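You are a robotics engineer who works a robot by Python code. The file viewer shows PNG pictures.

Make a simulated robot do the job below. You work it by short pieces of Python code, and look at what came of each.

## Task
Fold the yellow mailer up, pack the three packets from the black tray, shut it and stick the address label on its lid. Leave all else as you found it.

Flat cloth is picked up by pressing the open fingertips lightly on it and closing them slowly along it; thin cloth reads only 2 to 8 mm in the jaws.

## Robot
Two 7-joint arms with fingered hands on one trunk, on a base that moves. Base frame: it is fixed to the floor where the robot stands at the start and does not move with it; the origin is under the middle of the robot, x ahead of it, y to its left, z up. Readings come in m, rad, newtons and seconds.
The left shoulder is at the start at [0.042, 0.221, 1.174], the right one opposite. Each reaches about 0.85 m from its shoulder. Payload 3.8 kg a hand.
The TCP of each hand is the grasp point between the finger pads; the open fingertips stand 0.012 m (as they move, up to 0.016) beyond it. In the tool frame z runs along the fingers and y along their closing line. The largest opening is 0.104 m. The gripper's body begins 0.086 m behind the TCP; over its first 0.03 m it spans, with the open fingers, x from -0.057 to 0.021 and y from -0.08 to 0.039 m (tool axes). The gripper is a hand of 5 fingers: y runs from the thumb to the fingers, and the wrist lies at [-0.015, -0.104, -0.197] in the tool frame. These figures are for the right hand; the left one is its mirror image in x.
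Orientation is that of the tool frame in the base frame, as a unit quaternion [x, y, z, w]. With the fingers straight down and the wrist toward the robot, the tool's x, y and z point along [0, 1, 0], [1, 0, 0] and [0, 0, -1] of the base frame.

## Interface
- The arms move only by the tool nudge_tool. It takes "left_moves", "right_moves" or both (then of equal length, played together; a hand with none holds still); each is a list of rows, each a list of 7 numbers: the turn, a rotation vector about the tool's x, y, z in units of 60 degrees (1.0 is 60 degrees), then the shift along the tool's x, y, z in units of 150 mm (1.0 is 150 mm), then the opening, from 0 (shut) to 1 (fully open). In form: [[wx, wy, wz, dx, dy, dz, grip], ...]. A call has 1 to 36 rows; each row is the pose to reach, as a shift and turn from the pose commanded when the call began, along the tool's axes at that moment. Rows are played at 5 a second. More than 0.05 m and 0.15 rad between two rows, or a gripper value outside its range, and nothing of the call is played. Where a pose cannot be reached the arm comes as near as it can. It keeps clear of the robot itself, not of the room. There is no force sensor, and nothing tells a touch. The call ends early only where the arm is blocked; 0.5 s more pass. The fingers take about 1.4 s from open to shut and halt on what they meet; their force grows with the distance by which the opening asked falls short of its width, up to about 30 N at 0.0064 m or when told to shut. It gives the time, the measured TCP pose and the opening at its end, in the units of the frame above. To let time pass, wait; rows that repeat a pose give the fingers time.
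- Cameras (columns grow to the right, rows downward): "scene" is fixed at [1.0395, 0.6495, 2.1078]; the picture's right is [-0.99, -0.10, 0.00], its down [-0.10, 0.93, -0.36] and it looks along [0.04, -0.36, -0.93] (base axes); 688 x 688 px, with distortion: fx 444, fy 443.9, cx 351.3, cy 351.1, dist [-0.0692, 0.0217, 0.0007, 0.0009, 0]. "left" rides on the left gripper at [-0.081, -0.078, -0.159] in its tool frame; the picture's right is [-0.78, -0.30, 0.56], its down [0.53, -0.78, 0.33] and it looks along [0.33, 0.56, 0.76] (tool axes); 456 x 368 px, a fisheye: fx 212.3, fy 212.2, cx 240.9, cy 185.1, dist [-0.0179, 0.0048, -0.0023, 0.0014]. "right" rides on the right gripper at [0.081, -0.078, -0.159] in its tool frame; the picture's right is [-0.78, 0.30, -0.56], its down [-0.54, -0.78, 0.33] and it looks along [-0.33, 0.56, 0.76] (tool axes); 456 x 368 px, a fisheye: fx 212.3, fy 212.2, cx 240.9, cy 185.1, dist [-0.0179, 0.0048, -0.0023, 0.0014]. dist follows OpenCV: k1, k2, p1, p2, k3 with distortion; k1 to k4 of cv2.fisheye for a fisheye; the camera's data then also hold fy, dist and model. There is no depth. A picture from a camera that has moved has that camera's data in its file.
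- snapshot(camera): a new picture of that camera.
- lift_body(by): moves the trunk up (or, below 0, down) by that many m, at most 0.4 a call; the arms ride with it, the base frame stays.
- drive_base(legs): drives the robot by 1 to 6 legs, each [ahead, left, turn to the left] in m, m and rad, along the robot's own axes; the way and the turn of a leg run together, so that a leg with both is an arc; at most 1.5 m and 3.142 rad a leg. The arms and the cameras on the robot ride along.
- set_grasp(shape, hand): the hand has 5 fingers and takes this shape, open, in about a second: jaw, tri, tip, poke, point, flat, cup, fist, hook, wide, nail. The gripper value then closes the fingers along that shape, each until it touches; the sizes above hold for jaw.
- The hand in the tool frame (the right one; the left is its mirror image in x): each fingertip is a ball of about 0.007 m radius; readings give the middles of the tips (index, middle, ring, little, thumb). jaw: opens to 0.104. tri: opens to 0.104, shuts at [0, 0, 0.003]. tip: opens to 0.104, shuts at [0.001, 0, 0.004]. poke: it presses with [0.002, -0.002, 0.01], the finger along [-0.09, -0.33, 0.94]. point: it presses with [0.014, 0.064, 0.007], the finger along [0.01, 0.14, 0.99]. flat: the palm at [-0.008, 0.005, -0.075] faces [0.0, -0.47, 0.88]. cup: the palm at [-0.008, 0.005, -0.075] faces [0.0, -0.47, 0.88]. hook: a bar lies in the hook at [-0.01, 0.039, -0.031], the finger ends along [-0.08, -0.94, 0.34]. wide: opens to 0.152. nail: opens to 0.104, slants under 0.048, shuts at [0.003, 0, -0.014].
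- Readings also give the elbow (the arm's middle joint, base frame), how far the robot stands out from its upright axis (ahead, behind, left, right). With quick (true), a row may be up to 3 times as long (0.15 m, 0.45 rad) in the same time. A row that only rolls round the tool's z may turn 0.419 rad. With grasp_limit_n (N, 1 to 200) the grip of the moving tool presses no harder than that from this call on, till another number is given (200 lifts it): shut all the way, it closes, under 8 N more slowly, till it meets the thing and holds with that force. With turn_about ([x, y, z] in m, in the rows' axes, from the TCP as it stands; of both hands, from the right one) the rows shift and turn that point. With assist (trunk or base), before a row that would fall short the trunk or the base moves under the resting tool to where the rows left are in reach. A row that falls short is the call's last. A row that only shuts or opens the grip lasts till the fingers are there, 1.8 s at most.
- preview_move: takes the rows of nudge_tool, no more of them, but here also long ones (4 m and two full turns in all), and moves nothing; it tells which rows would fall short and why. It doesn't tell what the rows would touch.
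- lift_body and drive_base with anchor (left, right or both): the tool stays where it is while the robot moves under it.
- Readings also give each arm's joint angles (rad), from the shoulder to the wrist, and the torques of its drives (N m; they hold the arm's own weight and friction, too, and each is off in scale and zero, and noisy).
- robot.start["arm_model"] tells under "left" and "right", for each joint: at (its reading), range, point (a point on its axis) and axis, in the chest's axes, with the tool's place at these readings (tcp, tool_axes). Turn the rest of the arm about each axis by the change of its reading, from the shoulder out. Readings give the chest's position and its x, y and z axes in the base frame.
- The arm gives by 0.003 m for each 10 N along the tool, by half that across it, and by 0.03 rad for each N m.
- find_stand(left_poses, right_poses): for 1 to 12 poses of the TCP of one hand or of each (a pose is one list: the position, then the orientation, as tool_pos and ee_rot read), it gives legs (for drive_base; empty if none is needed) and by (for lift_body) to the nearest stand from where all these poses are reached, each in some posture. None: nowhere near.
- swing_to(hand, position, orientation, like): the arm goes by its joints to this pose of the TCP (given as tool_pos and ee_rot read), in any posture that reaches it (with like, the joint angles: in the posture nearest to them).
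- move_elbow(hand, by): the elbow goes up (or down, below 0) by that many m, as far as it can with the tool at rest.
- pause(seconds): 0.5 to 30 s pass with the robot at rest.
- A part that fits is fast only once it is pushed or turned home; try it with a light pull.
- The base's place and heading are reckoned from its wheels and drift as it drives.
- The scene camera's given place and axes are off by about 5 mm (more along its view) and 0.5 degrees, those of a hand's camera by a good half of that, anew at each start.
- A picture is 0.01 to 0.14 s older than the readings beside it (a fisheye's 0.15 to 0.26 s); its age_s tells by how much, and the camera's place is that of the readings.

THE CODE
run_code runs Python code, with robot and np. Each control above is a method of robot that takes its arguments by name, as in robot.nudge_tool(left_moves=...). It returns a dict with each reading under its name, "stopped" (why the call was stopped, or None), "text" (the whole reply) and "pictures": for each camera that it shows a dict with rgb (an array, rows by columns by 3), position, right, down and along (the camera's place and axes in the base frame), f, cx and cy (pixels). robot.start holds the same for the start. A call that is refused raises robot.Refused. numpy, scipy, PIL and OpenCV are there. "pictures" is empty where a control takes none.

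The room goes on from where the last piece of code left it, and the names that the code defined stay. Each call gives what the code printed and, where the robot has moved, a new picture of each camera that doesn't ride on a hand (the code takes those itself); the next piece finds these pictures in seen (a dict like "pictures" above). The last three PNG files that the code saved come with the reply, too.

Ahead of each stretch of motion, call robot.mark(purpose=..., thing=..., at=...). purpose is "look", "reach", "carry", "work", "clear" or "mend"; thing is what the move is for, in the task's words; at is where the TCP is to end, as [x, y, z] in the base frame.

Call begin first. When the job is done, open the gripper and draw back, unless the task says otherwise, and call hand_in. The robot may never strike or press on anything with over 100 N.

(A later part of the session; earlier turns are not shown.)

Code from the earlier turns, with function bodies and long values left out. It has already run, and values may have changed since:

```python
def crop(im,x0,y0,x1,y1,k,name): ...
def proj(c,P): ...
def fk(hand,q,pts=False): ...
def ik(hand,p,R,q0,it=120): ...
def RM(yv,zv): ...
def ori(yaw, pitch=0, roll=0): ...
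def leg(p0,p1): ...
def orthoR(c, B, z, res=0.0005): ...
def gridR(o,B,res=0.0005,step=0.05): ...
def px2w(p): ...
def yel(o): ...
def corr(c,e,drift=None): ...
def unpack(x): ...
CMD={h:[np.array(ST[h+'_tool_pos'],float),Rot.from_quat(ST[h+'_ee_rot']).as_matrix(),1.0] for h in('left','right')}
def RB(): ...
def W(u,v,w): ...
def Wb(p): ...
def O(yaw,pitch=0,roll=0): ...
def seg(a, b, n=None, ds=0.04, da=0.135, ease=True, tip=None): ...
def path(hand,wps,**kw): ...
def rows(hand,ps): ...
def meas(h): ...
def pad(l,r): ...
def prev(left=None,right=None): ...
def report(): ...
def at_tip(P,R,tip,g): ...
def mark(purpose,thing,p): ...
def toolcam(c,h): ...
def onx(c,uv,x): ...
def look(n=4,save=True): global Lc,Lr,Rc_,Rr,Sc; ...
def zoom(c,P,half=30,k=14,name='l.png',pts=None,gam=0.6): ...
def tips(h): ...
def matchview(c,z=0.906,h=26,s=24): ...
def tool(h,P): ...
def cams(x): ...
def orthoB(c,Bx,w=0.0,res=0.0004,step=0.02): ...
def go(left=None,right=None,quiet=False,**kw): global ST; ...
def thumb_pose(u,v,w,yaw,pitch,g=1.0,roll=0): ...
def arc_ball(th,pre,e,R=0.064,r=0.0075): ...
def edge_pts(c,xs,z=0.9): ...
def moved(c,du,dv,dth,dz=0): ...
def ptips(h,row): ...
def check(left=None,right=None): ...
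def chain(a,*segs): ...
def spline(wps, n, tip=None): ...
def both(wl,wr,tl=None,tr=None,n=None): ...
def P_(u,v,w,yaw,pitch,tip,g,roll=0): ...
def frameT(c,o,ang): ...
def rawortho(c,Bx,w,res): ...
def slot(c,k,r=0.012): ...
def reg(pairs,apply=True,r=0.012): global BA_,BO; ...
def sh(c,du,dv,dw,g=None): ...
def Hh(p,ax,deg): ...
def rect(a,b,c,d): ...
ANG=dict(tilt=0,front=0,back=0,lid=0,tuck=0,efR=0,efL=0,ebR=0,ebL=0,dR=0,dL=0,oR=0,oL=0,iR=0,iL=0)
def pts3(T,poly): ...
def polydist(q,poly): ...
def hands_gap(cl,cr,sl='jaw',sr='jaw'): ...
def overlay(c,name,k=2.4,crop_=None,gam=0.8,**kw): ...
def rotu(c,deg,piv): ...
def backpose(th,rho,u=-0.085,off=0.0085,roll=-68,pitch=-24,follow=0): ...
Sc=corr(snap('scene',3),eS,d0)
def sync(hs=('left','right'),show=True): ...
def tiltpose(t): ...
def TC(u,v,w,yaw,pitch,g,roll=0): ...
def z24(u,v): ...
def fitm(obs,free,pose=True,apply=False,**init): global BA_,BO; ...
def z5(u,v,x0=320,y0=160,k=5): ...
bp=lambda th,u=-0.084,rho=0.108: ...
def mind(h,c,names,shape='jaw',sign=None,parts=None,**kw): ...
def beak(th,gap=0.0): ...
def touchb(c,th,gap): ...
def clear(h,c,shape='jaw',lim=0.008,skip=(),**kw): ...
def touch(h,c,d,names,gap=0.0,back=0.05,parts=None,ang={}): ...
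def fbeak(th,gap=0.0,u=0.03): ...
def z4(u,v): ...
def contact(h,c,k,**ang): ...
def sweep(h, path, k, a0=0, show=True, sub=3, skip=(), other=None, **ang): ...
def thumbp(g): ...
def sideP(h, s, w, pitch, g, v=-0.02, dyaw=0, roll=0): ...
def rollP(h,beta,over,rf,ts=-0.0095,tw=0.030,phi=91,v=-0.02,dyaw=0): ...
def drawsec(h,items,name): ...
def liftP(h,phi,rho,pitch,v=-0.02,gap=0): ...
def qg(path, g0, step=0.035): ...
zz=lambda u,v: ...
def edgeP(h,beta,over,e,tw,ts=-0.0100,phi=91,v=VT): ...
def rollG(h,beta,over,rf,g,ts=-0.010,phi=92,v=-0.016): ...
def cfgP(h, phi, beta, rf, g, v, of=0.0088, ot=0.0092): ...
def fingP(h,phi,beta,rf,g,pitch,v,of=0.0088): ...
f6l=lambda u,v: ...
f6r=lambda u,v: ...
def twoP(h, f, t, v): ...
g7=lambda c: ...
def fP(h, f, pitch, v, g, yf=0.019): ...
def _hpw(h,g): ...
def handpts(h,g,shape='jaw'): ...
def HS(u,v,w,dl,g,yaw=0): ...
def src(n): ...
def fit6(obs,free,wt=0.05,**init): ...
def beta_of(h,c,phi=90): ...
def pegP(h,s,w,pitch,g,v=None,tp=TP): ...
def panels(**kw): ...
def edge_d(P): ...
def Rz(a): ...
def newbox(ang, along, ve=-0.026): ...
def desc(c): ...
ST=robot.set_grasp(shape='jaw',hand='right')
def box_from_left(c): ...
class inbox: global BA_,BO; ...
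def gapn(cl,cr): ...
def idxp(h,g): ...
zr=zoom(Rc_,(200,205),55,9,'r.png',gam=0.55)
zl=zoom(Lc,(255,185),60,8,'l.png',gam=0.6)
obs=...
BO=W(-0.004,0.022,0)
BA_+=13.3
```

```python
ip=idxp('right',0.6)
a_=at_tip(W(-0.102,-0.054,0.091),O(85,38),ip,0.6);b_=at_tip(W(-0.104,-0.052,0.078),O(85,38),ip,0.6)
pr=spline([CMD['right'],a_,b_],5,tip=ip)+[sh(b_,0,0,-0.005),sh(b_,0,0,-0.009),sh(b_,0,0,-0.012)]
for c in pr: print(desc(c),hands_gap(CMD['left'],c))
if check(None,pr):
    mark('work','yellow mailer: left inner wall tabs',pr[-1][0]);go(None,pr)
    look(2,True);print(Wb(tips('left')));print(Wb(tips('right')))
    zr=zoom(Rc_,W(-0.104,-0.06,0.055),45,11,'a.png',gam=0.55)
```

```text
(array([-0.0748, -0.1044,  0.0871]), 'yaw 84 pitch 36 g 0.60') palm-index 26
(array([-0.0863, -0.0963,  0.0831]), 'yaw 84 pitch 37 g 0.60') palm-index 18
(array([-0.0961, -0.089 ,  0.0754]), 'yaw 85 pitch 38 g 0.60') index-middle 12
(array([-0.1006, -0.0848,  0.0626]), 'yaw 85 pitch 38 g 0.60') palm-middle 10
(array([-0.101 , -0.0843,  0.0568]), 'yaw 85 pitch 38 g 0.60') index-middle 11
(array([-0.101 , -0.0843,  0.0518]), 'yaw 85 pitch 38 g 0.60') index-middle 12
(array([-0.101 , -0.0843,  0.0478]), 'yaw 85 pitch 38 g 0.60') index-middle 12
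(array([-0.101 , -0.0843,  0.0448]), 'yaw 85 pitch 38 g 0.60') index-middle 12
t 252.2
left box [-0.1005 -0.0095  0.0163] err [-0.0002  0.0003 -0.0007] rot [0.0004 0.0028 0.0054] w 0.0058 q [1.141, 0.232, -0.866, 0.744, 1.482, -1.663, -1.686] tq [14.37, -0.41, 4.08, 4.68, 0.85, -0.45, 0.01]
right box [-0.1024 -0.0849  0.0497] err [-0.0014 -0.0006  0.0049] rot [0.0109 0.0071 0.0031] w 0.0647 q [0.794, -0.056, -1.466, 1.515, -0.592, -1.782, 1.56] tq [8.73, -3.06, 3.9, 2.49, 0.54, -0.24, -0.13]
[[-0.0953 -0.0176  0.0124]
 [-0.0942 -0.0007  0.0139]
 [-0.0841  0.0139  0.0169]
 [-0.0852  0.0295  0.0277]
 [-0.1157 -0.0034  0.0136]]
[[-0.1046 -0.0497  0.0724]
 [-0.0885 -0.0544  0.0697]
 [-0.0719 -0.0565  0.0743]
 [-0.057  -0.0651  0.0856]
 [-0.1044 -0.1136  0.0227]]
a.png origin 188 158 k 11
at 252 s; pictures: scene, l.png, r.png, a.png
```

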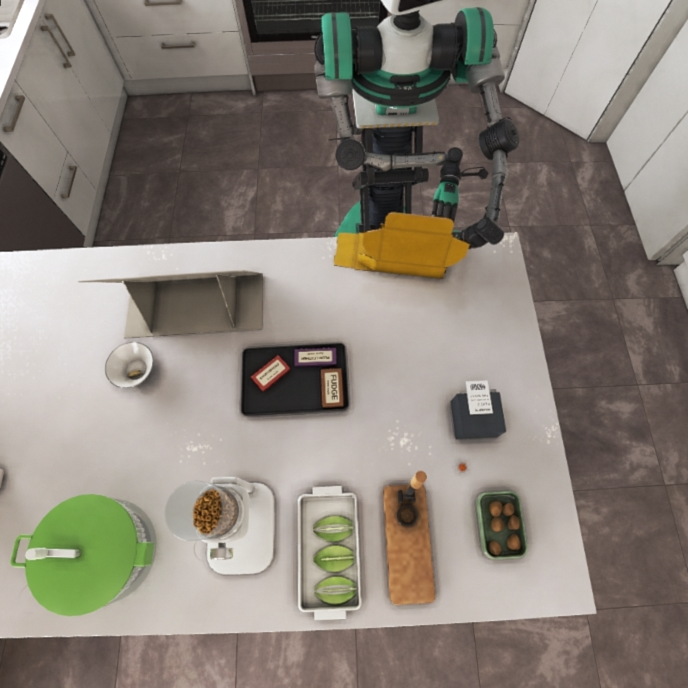

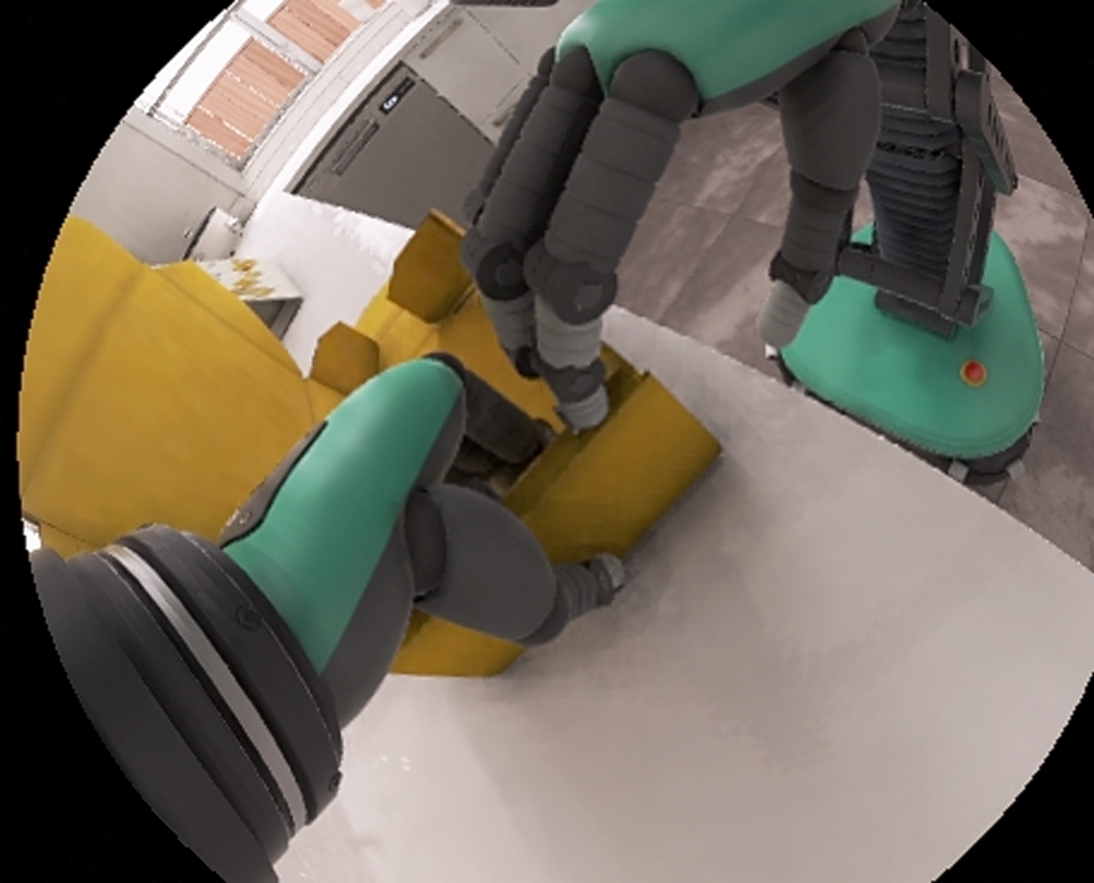

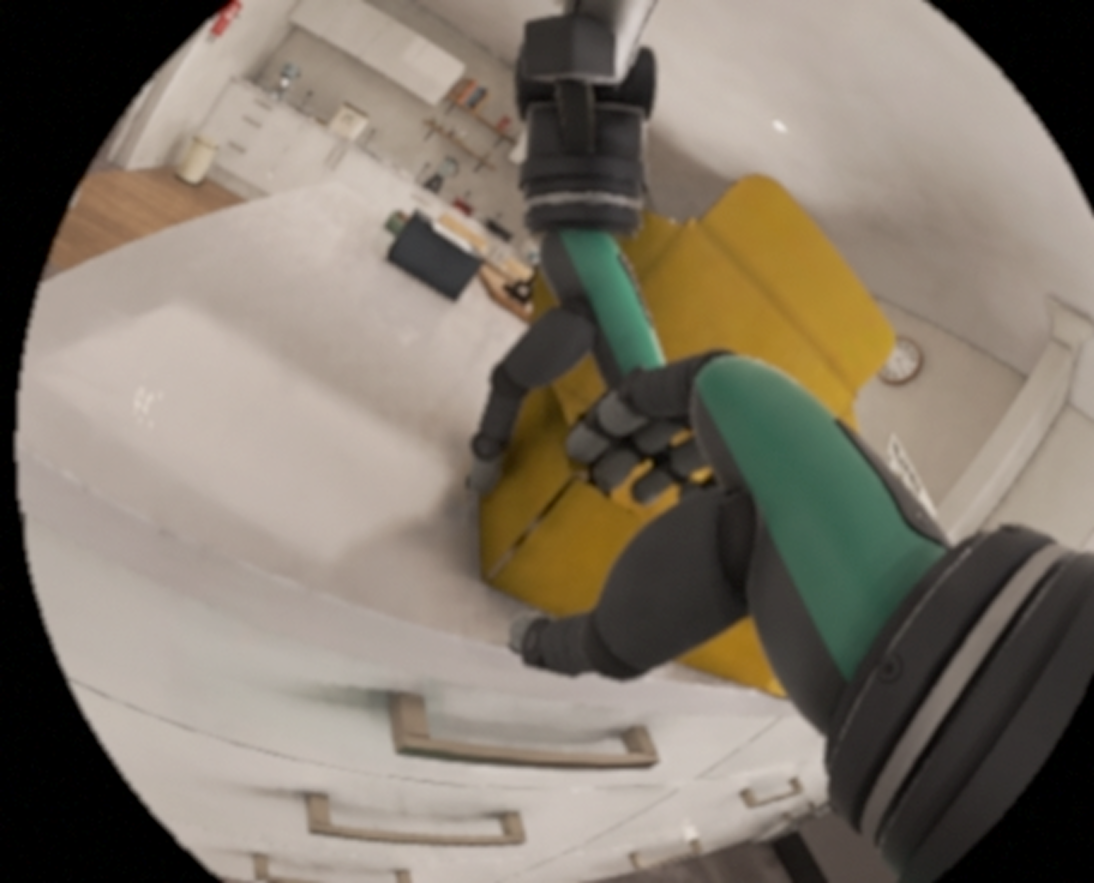

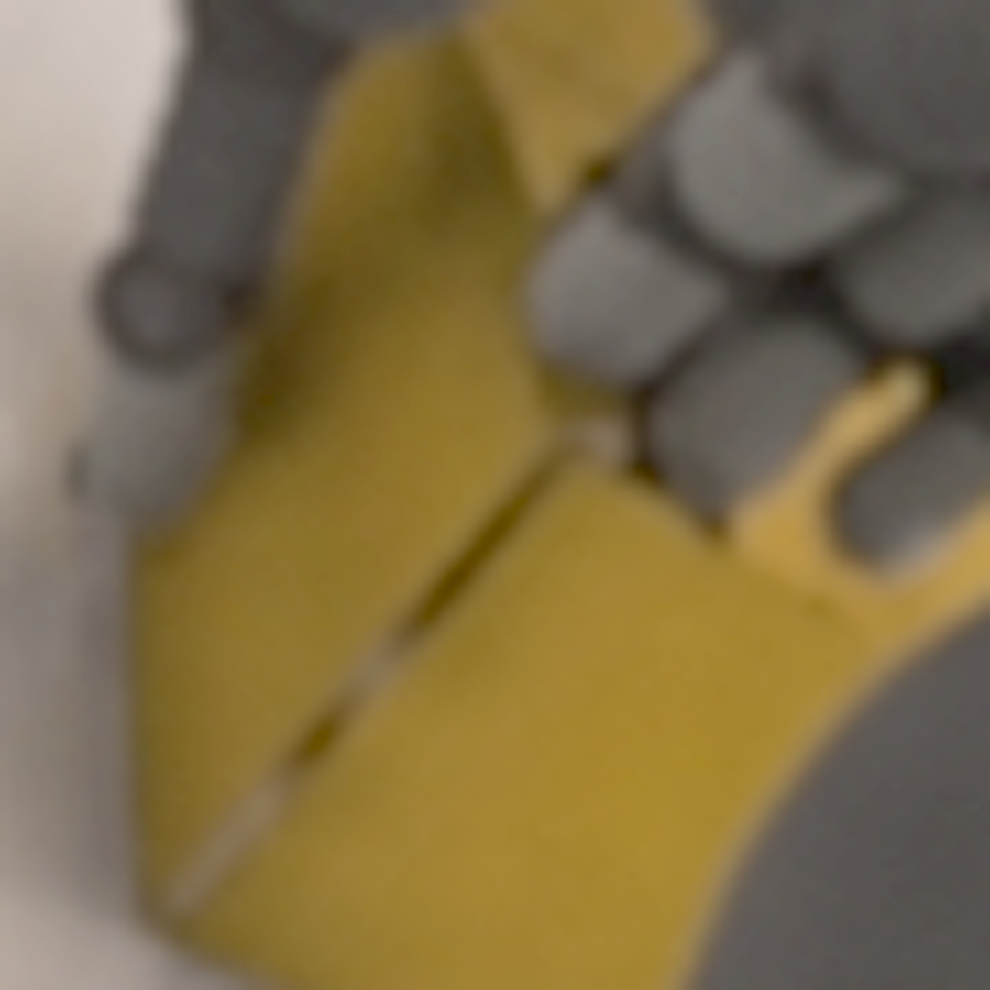

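```python
print([l for l in ST['text'].split('\n') if not l.startswith(('left_','right_'))])
look(6,False)
zr=zoom(Rc_,W(-0.104,-0.067,0.062),16,30,'r.png',gam=0.55)
q=proj(Rc_,W(-0.104,-0.067,0.062))[0];x0,y0=int(q[0]-16),int(q[1]-16)
overlay(Rc_,'a.png',30,(x0,y0,x0+32,y0+32),gam=0.55,stL=90)
zl=zoom(Lc,W(-0.104,-0.06,0.062),20,24,'l.png',gam=0.55)
```

```text
['t: 252.2', "right joints allow a turn about the tool's z of: [0.524, -3.491]", 'trunk travel left (down, up): [-0.321, 0.135]', 'robot x, y, heading: [1.0136, -0.6956, 1.738]', 'stands out: [0.659, 0.37, 0.344, 0.326]', 'chest position: [1.0189, -0.7147, 1.2509]', 'chest axes: [[-0.1644, 0.9852, -0.0484], [-0.9864, -0.1646, -0.0002], [-0.0082, 0.0477, 0.9988]]']
r.png origin 223 186 k 30
l.png origin 239 143 k 24
at 252 s; pictures: r.png, a.png, l.png
```

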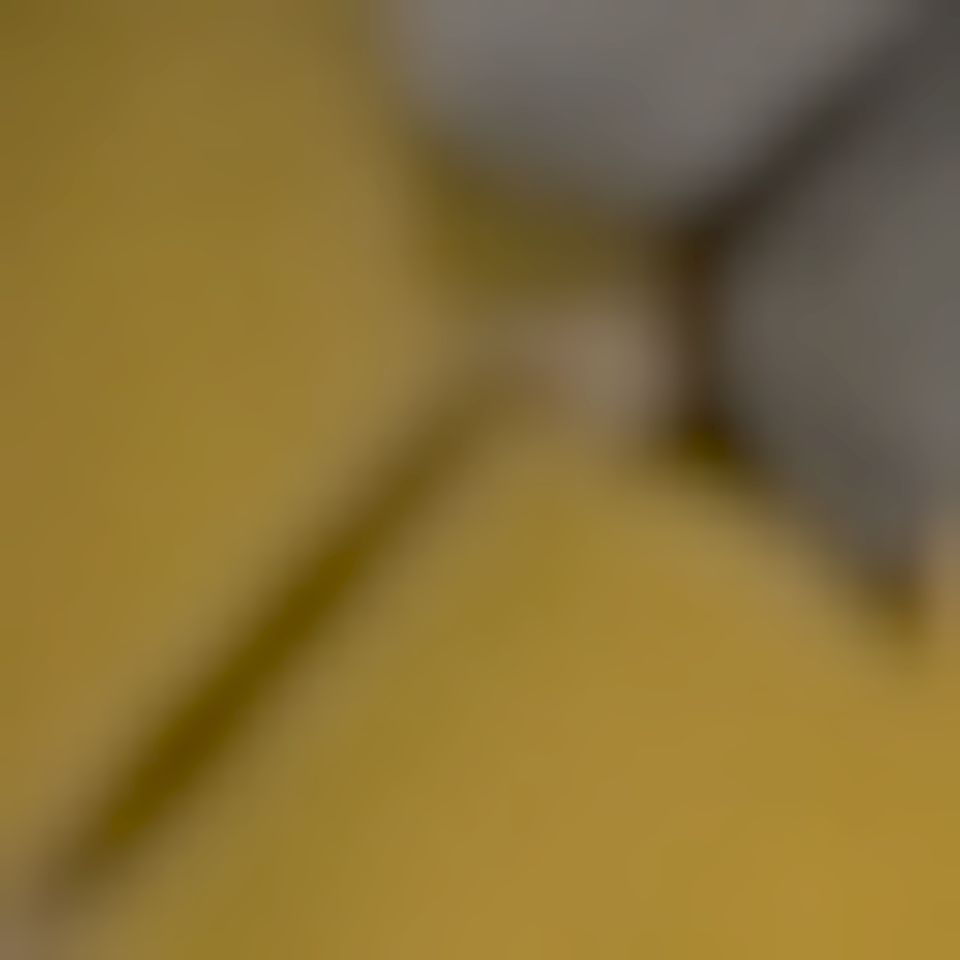

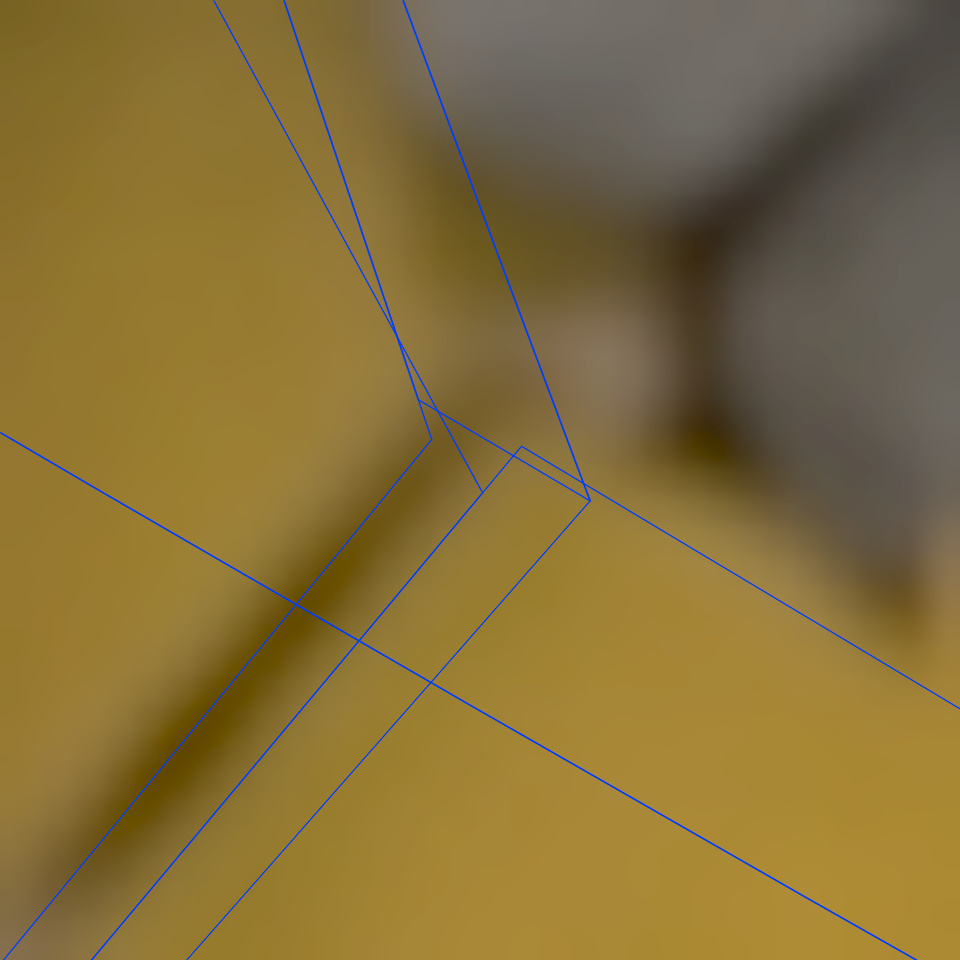

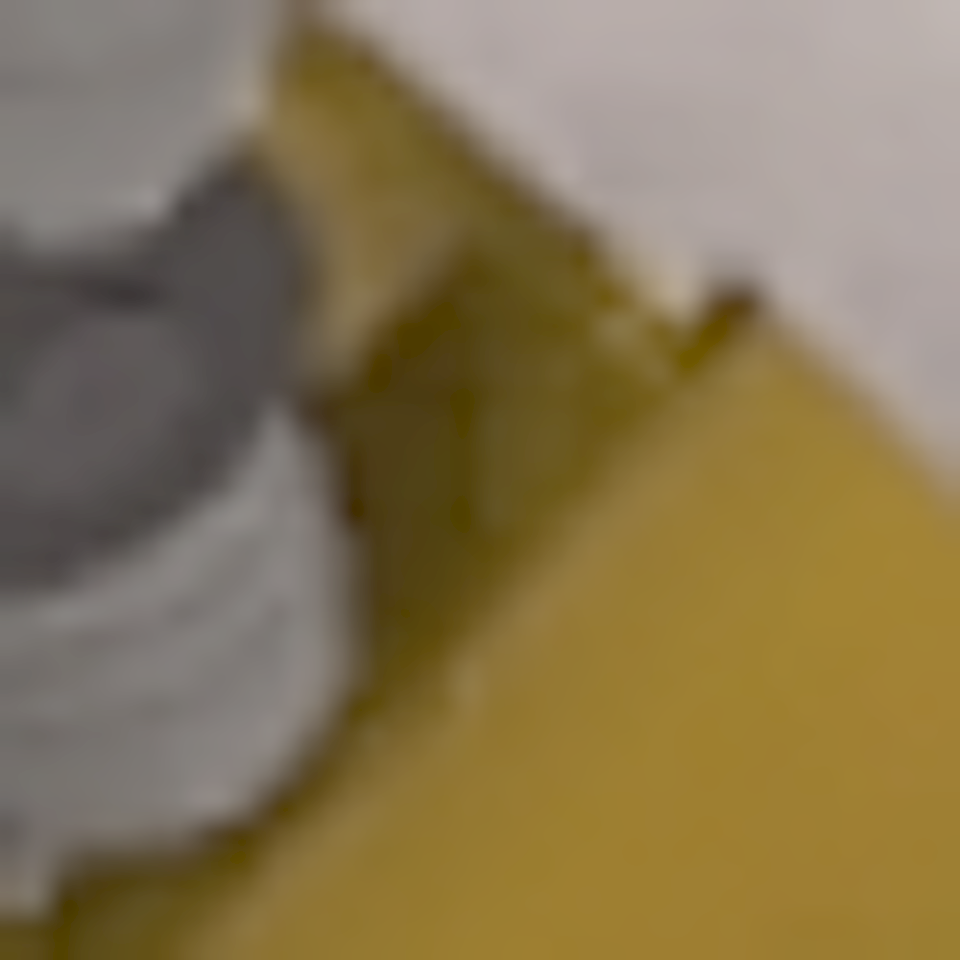

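```python
c0=CMD['right'];pr=[sh(c0,0.0005,0,-0.003),sh(c0,0.001,0,-0.006)]
mark('work','yellow mailer: left inner wall tabs',pr[-1][0]);go(None,pr)
look(4,False);print(Wb(tips('left')));print(Wb(tips('right')))
zr=zoom(Rc_,W(-0.104,-0.067,0.062),16,30,'r.png',gam=0.55)
```

```text
t 253.1
left box [-0.1004 -0.0096  0.0164] err [-0.0001  0.0002 -0.0006] rot [0.0016 0.0012 0.0054] w 0.0056 q [1.141, 0.232, -0.866, 0.744, 1.482, -1.663, -1.686] tq [14.93, -0.91, 3.6, 4.82, 0.94, -0.7, 0.02]
right box [-0.1032 -0.0857  0.047 ] err [-0.0032 -0.0014  0.0082] rot [0.0236 0.0106 0.0044] w 0.0643 q [0.789, -0.056, -1.475, 1.508, -0.606, -1.778, 1.574] tq [4.91, -1.59, 2.46, 0.53, 2.17, -0.16, -0.26]
[[-0.0962 -0.0166  0.0129]
 [-0.0941 -0.0007  0.014 ]
 [-0.084   0.0138  0.017 ]
 [-0.0851  0.0294  0.0278]
 [-0.1156 -0.0035  0.0137]]
[[-0.1063 -0.0497  0.0711]
 [-0.0893 -0.0555  0.0673]
 [-0.0727 -0.0576  0.0719]
 [-0.0578 -0.0663  0.0829]
 [-0.1053 -0.114   0.0196]]
r.png origin 222 184 k 30
at 253 s; pictures: scene, r.png
```

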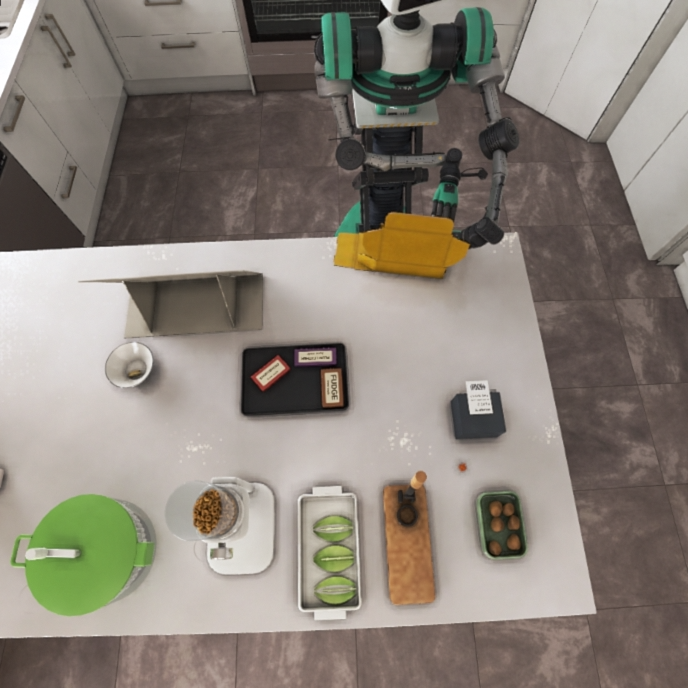

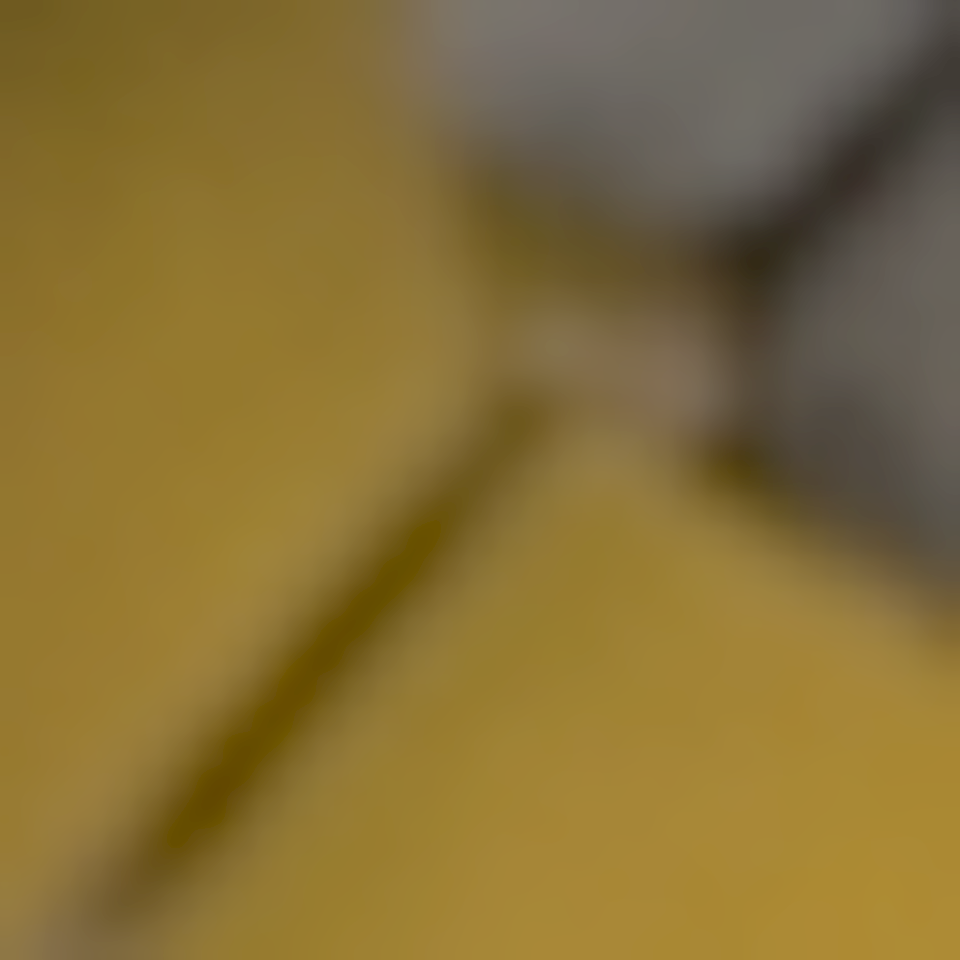

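```python
ANG.update(stL=80)
PIV=W(-0.105,-0.005,0)
def frame_rot(d): return PIV+Rz(d)@(BO-PIV),BA_+d
c0=CMD['right']
wp=[sh(c0,0.004,-0.006,0.030),TC(0.0,-0.075,0.105,105,48,0.35),TC(0.13,-0.035,0.105,145,46,0.04),TC(0.192,0.045,0.075,172,42,0.04),TC(0.176,0.076,0.034,178,39,0.04),TC(0.156,0.070,0.023,178,38,0.04)]
pr=qg(spline([c0]+wp,None),0.6)
for c in pr: print(desc(c),clear('right',c,lim=0.012),hands_gap(CMD['left'],c))
p2=[]
for d in (-3,-7,-11,-14,-15):
    with inbox(*frame_rot(d)): p2.append(TC(0.152,0.057,0.022,178-d*0.6,38,0.04));print(d,clear('right',p2[-1],lim=0.012))
print(len(pr),check(None,pr+p2))
```

```text
(array([-0.0979, -0.0894,  0.0614]), 'yaw 85 pitch 38 g 0.60') ['middle-front(in) 12', 'index-oL(in) 12', 'index-sL(out) 9', 'index-iL(out) 9'] index-middle 15
(array([-0.08  , -0.0884,  0.0844]), 'yaw 90 pitch 41 g 0.60') [] palm-index 12
(array([-0.0444, -0.083 ,  0.0982]), 'yaw 97 pitch 44 g 0.47') [] index-index 25
(array([-0.0074, -0.0765,  0.1047]), 'yaw 103 pitch 47 g 0.37') [] middle-index 50
(array([ 0.0201, -0.0707,  0.105 ]), 'yaw 110 pitch 48 g 0.30') [] middle-index 68
(array([ 0.0458, -0.0649,  0.105 ]), 'yaw 118 pitch 47 g 0.22') [] middle-index 89
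(array([ 0.0702, -0.0586,  0.105 ]), 'yaw 125 pitch 47 g 0.15') [] middle-index 111
(array([ 0.0932, -0.0513,  0.105 ]), 'yaw 132 pitch 47 g 0.09') [] middle-index 132
(array([ 0.1147, -0.0427,  0.105 ]), 'yaw 139 pitch 46 g 0.04') [] middle-index 152
(array([ 0.1347, -0.0322,  0.1049]), 'yaw 147 pitch 46 g 0.04') [] middle-index 171
(array([ 0.1567, -0.0149,  0.1013]), 'yaw 154 pitch 45 g 0.04') [] middle-index 191
(array([0.1772, 0.0079, 0.0934]), 'yaw 161 pitch 44 g 0.04') [] ring-index 211
(array([0.1902, 0.0326, 0.0821]), 'yaw 168 pitch 43 g 0.04') [] ring-index 226
(array([0.1888, 0.0596, 0.0616]), 'yaw 174 pitch 41 g 0.04') [] palm-middle 230
(array([0.1706, 0.0752, 0.0296]), 'yaw 178 pitch 39 g 0.04') [] little-middle 218
(array([0.156, 0.07 , 0.023]), 'yaw 178 pitch 38 g 0.04') ['index-ebR(out) 10', 'thumb-oR(in) 6', 'thumb-sR(in) 9', 'thumb-table 7'] little-middle 203
-3 ['index-ebR(out) -4', 'middle-ebR(out) 9', 'thumb-ebR(out) 9', 'middle-dR(out) 11', 'thumb-oR(in) 5', 'thumb-sR(in) 10', 'thumb-table 6']
-7 ['index-ebR(out) -4', 'middle-ebR(out) 9', 'thumb-ebR(out) 9', 'middle-dR(out) 11', 'thumb-oR(in) 5', 'thumb-sR(in) 10', 'thumb-table 6']
-11 ['index-ebR(out) -4', 'middle-ebR(out) 8', 'thumb-ebR(out) 9', 'middle-dR(out) 11', 'thumb-oR(in) 5', 'thumb-sR(in) 10', 'thumb-table 6']
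-14 ['index-ebR(out) -4', 'middle-ebR(out) 8', 'thumb-ebR(out) 9', 'middle-dR(out) 10', 'thumb-oR(in) 5', 'thumb-sR(in) 10', 'thumb-table 6']
-15 ['index-ebR(out) -4', 'middle-ebR(out) 7', 'thumb-ebR(out) 9', 'middle-dR(out) 10', 'thumb-oR(in) 5', 'thumb-sR(in) 10', 'thumb-table 6']
16 True
at 253 s; pictures: scene
```

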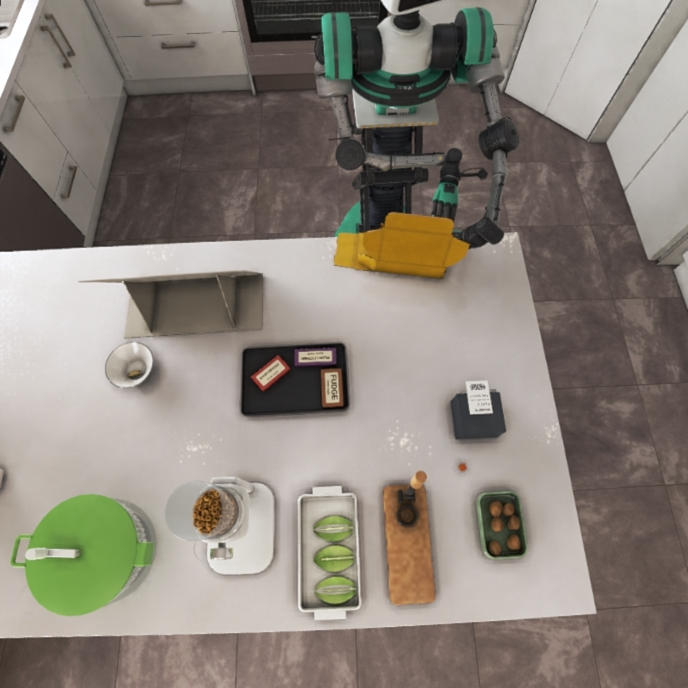

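```python
mark('reach','yellow mailer: back right ear',pr[-1][0])
pp=pr[:-1]+[TC(0.156,0.066,0.023,178,38,0.04)]+p2
if check(None,pp):
    go(None,pp)
    look(2,True);print(ST['left_fingertips'])
    with inbox(*frame_rot(-15)):
        overlay(Rc_,'r.png',2.4,ebR=40);overlay(Lc,'l.png',2.4,ebR=40);overlay(Sc,'a.png',5,(320,160,520,320),ebR=40)
```

```text
t 258.9
left box [-0.0999 -0.0086  0.0159] err [ 0.0004  0.0012 -0.0011] rot [0.     0.     0.0026] w 0.0063 q [1.14, 0.236, -0.866, 0.75, 1.482, -1.665, -1.686] tq [16.48, -0.61, 4.02, 4.32, 0.8, -0.08, -0.01]
right box [ 0.1597 -0.0101  0.0205] err [ 0.0004  0.0015 -0.0015] rot [ 0.0019 -0.001   0.0008] w 0.0034 q [0.421, 0.857, -0.56, 1.497, -0.897, 0.93, 1.623] tq [12.02, 5.22, 5.87, 4.47, 1.05, 0.06, -0.07]
[[-0.0052, 0.0035, 0.003], [0.0111, 0.0041, 0.0021], [0.0271, 0.009, -0.0006], [0.0429, 0.0024, -0.0125], [0.0015, -0.0163, 0.0027]]
at 259 s; pictures: scene, r.png, l.png, a.png
```

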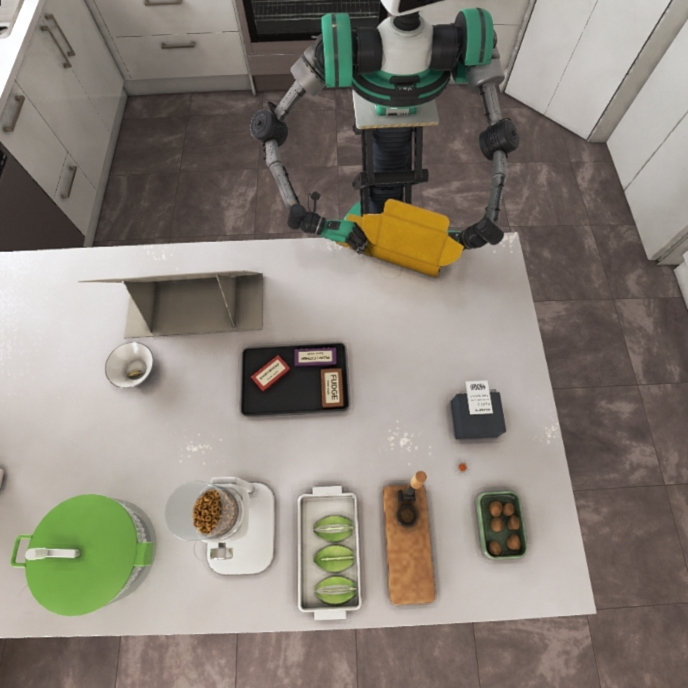

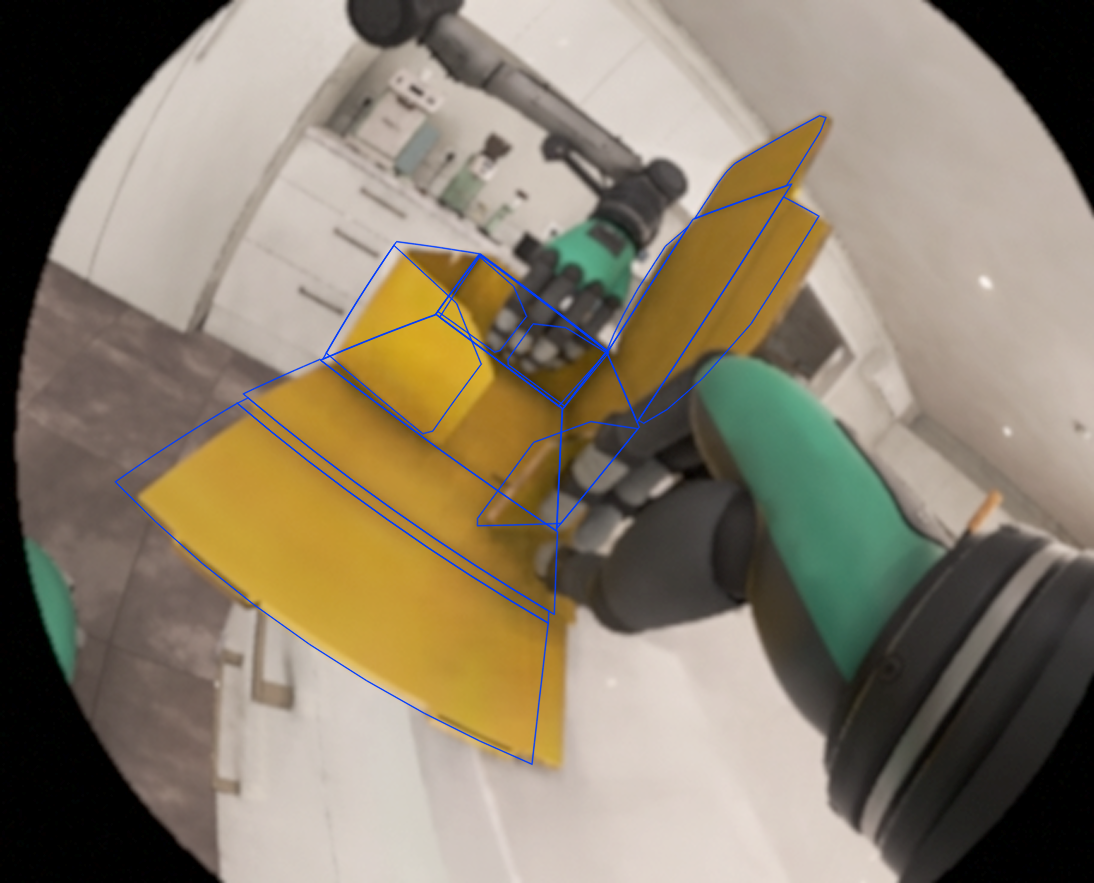

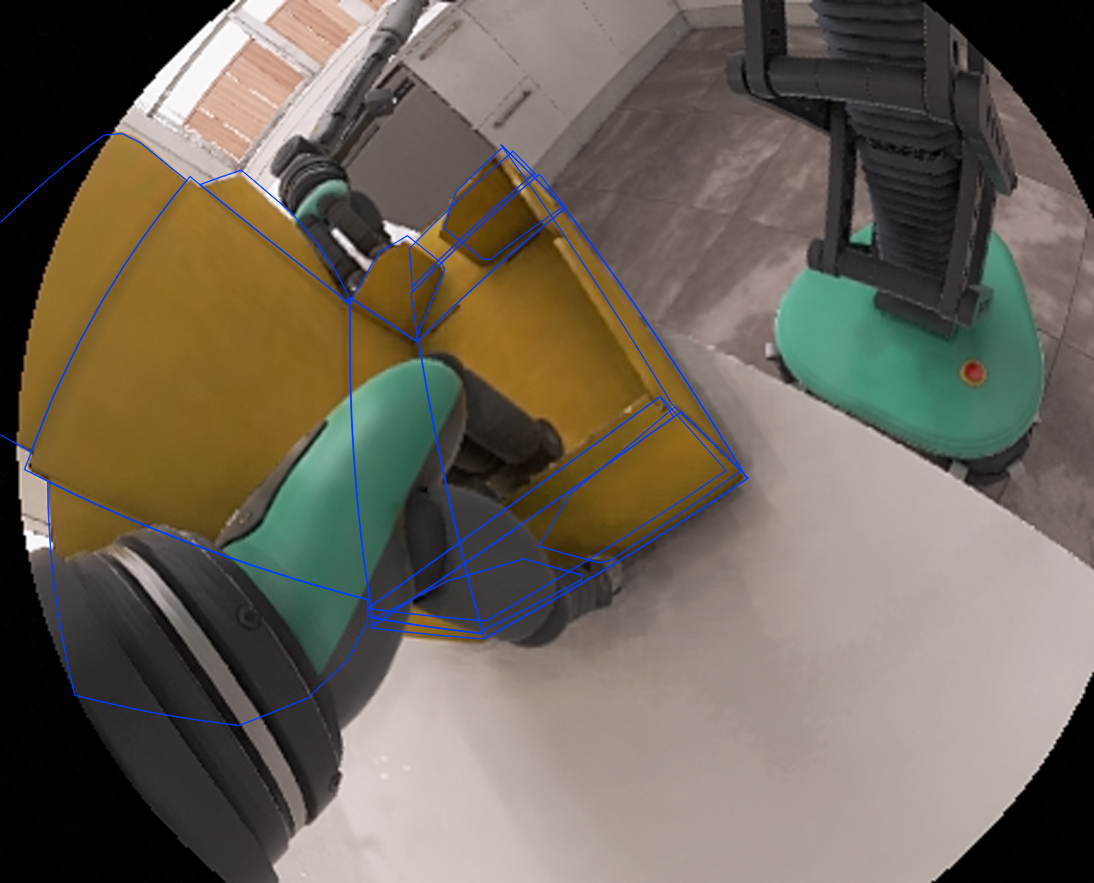

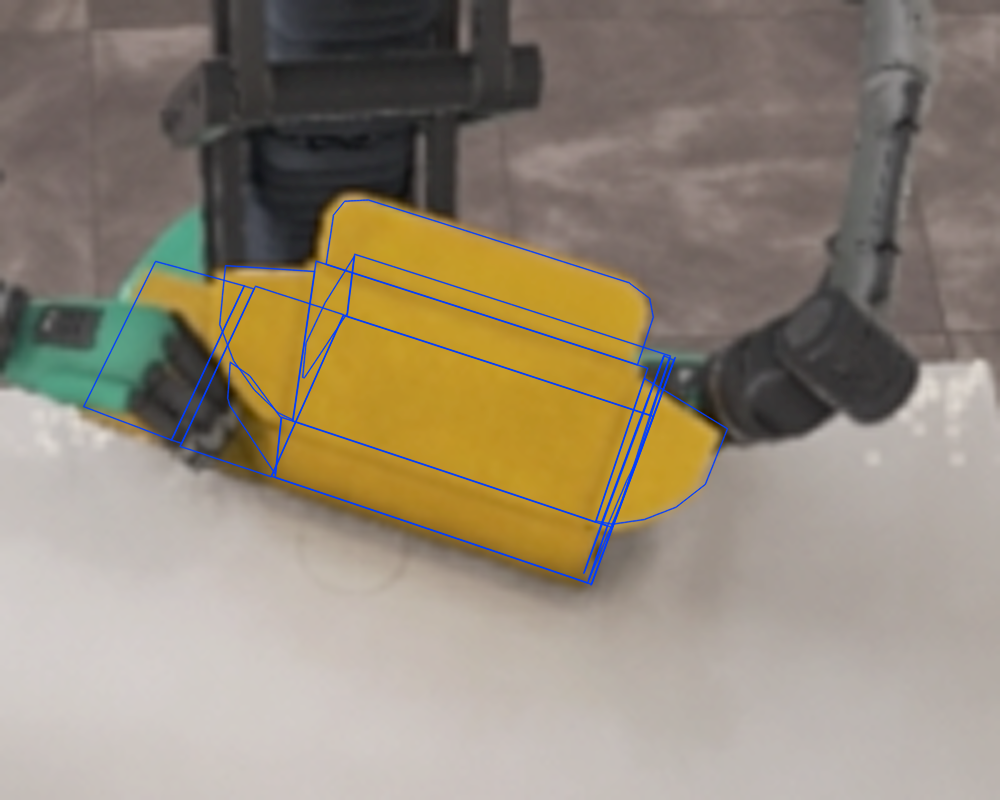

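```python
BO,BA_=frame_rot(-15)
obs=[(Rc_,'iR',(.241,-.064),z24(138,497)),(Rc_,'iR',(.241,.063),z24(561,768)),(Rc_,'front',(.1055,-.133),z24(405,248)),(Rc_,'base',(.108,-.0695),z24(337,360)),(Rc_,'dR',(.151,.24),z24(831,225)),(Rc_,'efR',(.169,-.1145),z24(494,373)),
(Lc,'base',(-.109,-.0695),z24(743,478)),(Lc,'front',(.1055,-.133),z24(497,156)),(Lc,'base',(-.109,.0685),z24(486,641)),(Lc,'back',(.098,.131),z24(346,306)),(Lc,'ebR',(.169,.1135),z24(404,242)),(Lc,'lid',(-.098,.265),z24(27,468))]
x=fit6(obs,['front','back','lid','efR','ebR'],wt=0.02,ebR=40)
```

```text
du,dv,dw mm [-0.   3.4  0.7] rot u,v,w [-0.7 -0.2  1.3] {'front': 90.7, 'back': 94.9, 'lid': 2.8, 'efR': 80.0, 'ebR': 40.6} res [1.6 0.5 2.1 3.6 2.8 0.3 0.5 4.3 1.6 1.2 0.2 2.2]
at 259 s; pictures: none, as the robot has not moved
```

```python
BO=W(0,0.0034,0);BA_+=1.3;ANG.update(front=90.7,back=92.5,lid=5,efR=80,ebR=40)
print(BO,BA_,desc(CMD['right']))
for u_ in (0,0.108,0.24):
    vs=np.linspace(-0.15,0.15,601);d=edge_d(np.array([W(u_,v_,0) for v_ in vs]));print(u_,vs[np.abs(d).argmin()])
wp=[TC(0.141,0.036,0.021,184,39,0.04),TC(0.120,0.020,0.021,176,42,0.04),TC(0.095,0.018,0.021,170,44,0.04),TC(0.072,0.030,0.020,168,43,0.04),TC(0.058,0.038,0.020,168,41,0.04)]
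pe=spline([CMD['right']]+wp,8)
sweep('right',[CMD['right']]+pe,'ebR',40,other=CMD['left']);print(check(None,pe))
```

```text
[ 0.9323 -0.1947  0.9   ] -15.399999999999988 (array([0.1532, 0.0501, 0.022 ]), 'yaw -174 pitch 38 g 0.04')
0 -0.06799999999999999
0.108 -0.023499999999999993
0.24 0.031
0 [0.1532 0.0501 0.022 ] ebR 41 index -0 at [0.1448 0.0433 0.0252] ['thumb-oR(in) 5'] middle-middle 197
1 [0.1458 0.0411 0.0213] ebR 56 index -0 at [0.1374 0.0344 0.0246] ['thumb-oR(in) 4'] middle-middle 188
2 [0.1345 0.0298 0.021 ] ebR 75 index 0 at [0.1258 0.0236 0.0245] ['ring-dR(in) 4', 'thumb-oR(in) 3'] middle-middle 176
3 [0.1266 0.0229 0.021 ] ebR 88 middle 0 at [0.1154 0.0342 0.0412] ['ring-dR(in) 3', 'thumb-oR(in) 3', 'thumb-table 5'] middle-middle 168
4 [0.1159 0.0191 0.021 ] ebR 104 middle 0 at [0.1059 0.031  0.0414] ['little-dR(in) 5', 'ring-dR(in) 4', 'thumb-oR(in) 3', 'thumb-table 5'] middle-middle 158
5 [0.1013 0.0179 0.021 ] ebR 132 ring -0 at [0.0983 0.0467 0.028 ] ['thumb-base(in) 3', 'little-back(in) 3', 'little-dR(in) -2', 'palm-dR(in) -1', 'thumb-oR(in) 3', 'thumb-table 5'] middle-index 144
6 [0.0835 0.0228 0.0205] ebR 179 little -2 at [0.1088 0.0609 0.0409] ['thumb-base(in) 3', 'little-back(in) -7', 'ring-back(in) 5', 'little-lid(in) -1', 'ring-lid(in) 4', 'little-dR(in) -11', 'palm-dR(in) -10', 'ring-dR(in) 3', 'thumb-table 4'] middle-index 127
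7 [0.0653 0.0337 0.02  ] ebR 179 little -2 at [0.1088 0.0609 0.0409] ['thumb-base(in) 2', 'little-back(out) -0', 'ring-back(in) -6', 'little-lid(out) -0', 'palm-lid(in) 5', 'ring-lid(in) -7', 'little-dR(out) -1', 'palm-dR(out) -16', 'ring-dR(in) -7', 'thumb-table 4'] middle-index 111
8 [0.058 0.038 0.02 ] ebR 179 little -2 at [0.1088 0.0609 0.0409] ['thumb-base(in) 2', 'little-back(out) 4', 'middle-back(in) 5', 'ring-back(out) -9', 'little-lid(out) 4', 'middle-lid(in) 4', 'palm-lid(in) -5', 'ring-lid(out) -11', 'little-dR(out) 4', 'palm-dR(out) -13', 'ring-dR(out) -10', 'thumb-table 4'] middle-index 106
True
at 259 s; pictures: scene
```

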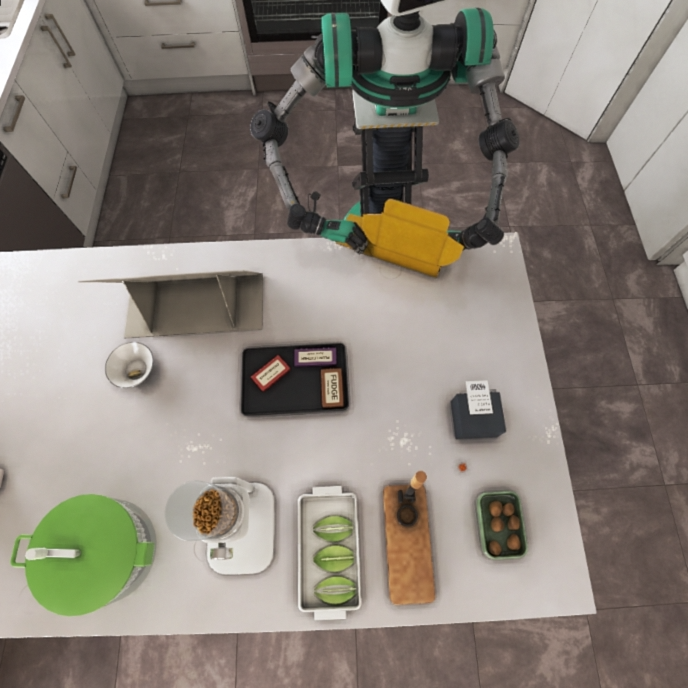

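```python
wp=[TC(0.141,0.034,0.0215,184,39,0.04),TC(0.124,0.015,0.0215,178,42,0.04),TC(0.104,0.007,0.0215,172,44,0.04),TC(0.080,0.008,0.0215,167,43,0.04)]
pe=spline([CMD['right']]+wp,7)
sweep('right',[CMD['right']]+pe,'ebR',40,other=CMD['left'],skip=('base','oR','table'));print(check(None,pe))
```

```text
0 [0.1532 0.0501 0.022 ] ebR 41 index -0 at [0.1448 0.0433 0.0252] [] middle-middle 197
1 [0.1463 0.0408 0.0216] ebR 56 index 0 at [0.1379 0.034  0.025 ] [] middle-middle 189
2 [0.1353 0.0265 0.0215] ebR 75 index 0 at [0.1266 0.0202 0.025 ] ['ring-dR(in) 4'] middle-middle 176
3 [0.1266 0.0166 0.0215] ebR 88 middle -0 at [0.1155 0.0278 0.0418] [] middle-middle 167
4 [0.116  0.0112 0.0215] ebR 101 middle -0 at [0.106 0.023 0.042] ['index-efR(in) 1'] middle-middle 157
5 [0.1039 0.007  0.0215] ebR 114 ring -0 at [0.1007 0.0357 0.0285] ['index-efR(in) 1', 'thumb-efR(in) 2'] middle-middle 146
6 [0.0876 0.0069 0.0215] ebR 135 ring -0 at [0.0861 0.0358 0.0284] ['thumb-efR(out) -5', 'little-dR(in) 5'] middle-index 130
7 [0.08   0.008  0.0215] ebR 143 ring -0 at [0.0791 0.0369 0.0284] ['thumb-efR(out) -8', 'little-dR(in) 5'] middle-index 122
True
at 259 s; pictures: scene
```

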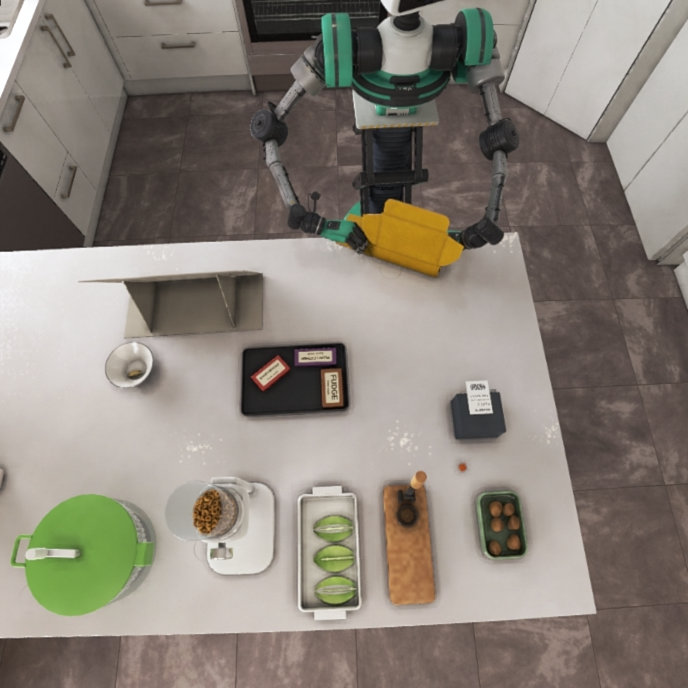

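```python
out=spline([pe[-1],TC(0.11,0.003,0.025,173,45,0.04),TC(0.17,-0.012,0.04,178,55,0.10),TC(0.262,-0.030,0.035,180,72,0.19)],None)
out=qg(out,0.04)
for c in out: print(desc(c),clear('right',c,lim=0.004,ebR=143,efR=120))
pp=pe+out
if check([CMD['left']]*len(pp),pp):
    mark('work','yellow mailer: back right ear',pe[-1][0]);go([CMD['left']]*len(pp),pp,grasp_limit_n=18)
    look(2,True);print(ST['left_fingertips'],ST['right_fingertips'])
    overlay(Rc_,'r.png',2.4,ebR=80);overlay(Lc,'l.png',2.4,ebR=80);overlay(Sc,'a.png',5,(320,160,520,320),ebR=80)
```

```text
(array([0.0979, 0.0053, 0.0233]), 'yaw 171 pitch 44 g 0.04') []
(array([ 0.1337, -0.0027,  0.0316]), 'yaw 175 pitch 49 g 0.04') []
(array([ 0.1716, -0.0124,  0.04  ]), 'yaw 178 pitch 55 g 0.10') []
(array([ 0.2093, -0.0204,  0.0396]), 'yaw 179 pitch 62 g 0.14') []
(array([ 0.2469, -0.0275,  0.0371]), 'yaw 180 pitch 69 g 0.19') []
(array([ 0.262, -0.03 ,  0.035]), 'yaw -180 pitch 72 g 0.19') []
t 261.9
left box [-0.0994 -0.0084  0.0162] err [ 0.0001  0.0012 -0.0008] rot [ 0.0003 -0.0028  0.0026] w 0.0029 q [1.14, 0.232, -0.867, 0.745, 1.482, -1.665, -1.688] tq [15.89, 0.54, 4.34, 4.7, 0.67, 0.05, 0.03]
right box [ 0.2613 -0.0317  0.0358] err [-0.0007 -0.0017  0.0008] rot [ 0.0014 -0.0028 -0.0002] w 0.0177 q [-0.237, 0.679, 0.002, 1.531, -0.431, 1.312, 1.126] tq [5.54, 6.06, 4.01, 4.79, 0.9, 0.38, -0.08]
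[[-0.0063, 0.0044, 0.0042], [0.0126, 0.0029, 0.002], [0.027, 0.0036, -0.0017], [0.0426, 0.0018, -0.0126], [-0.0005, -0.016, 0.0032]] [[0.0057, 0.016, 0.0041], [-0.0104, 0.0171, 0.0042], [-0.0274, 0.0171, 0.0002], [-0.0431, 0.0202, -0.0115], [0.0001, -0.0178, 0.0025]]
at 262 s; pictures: scene, r.png, l.png, a.png
```

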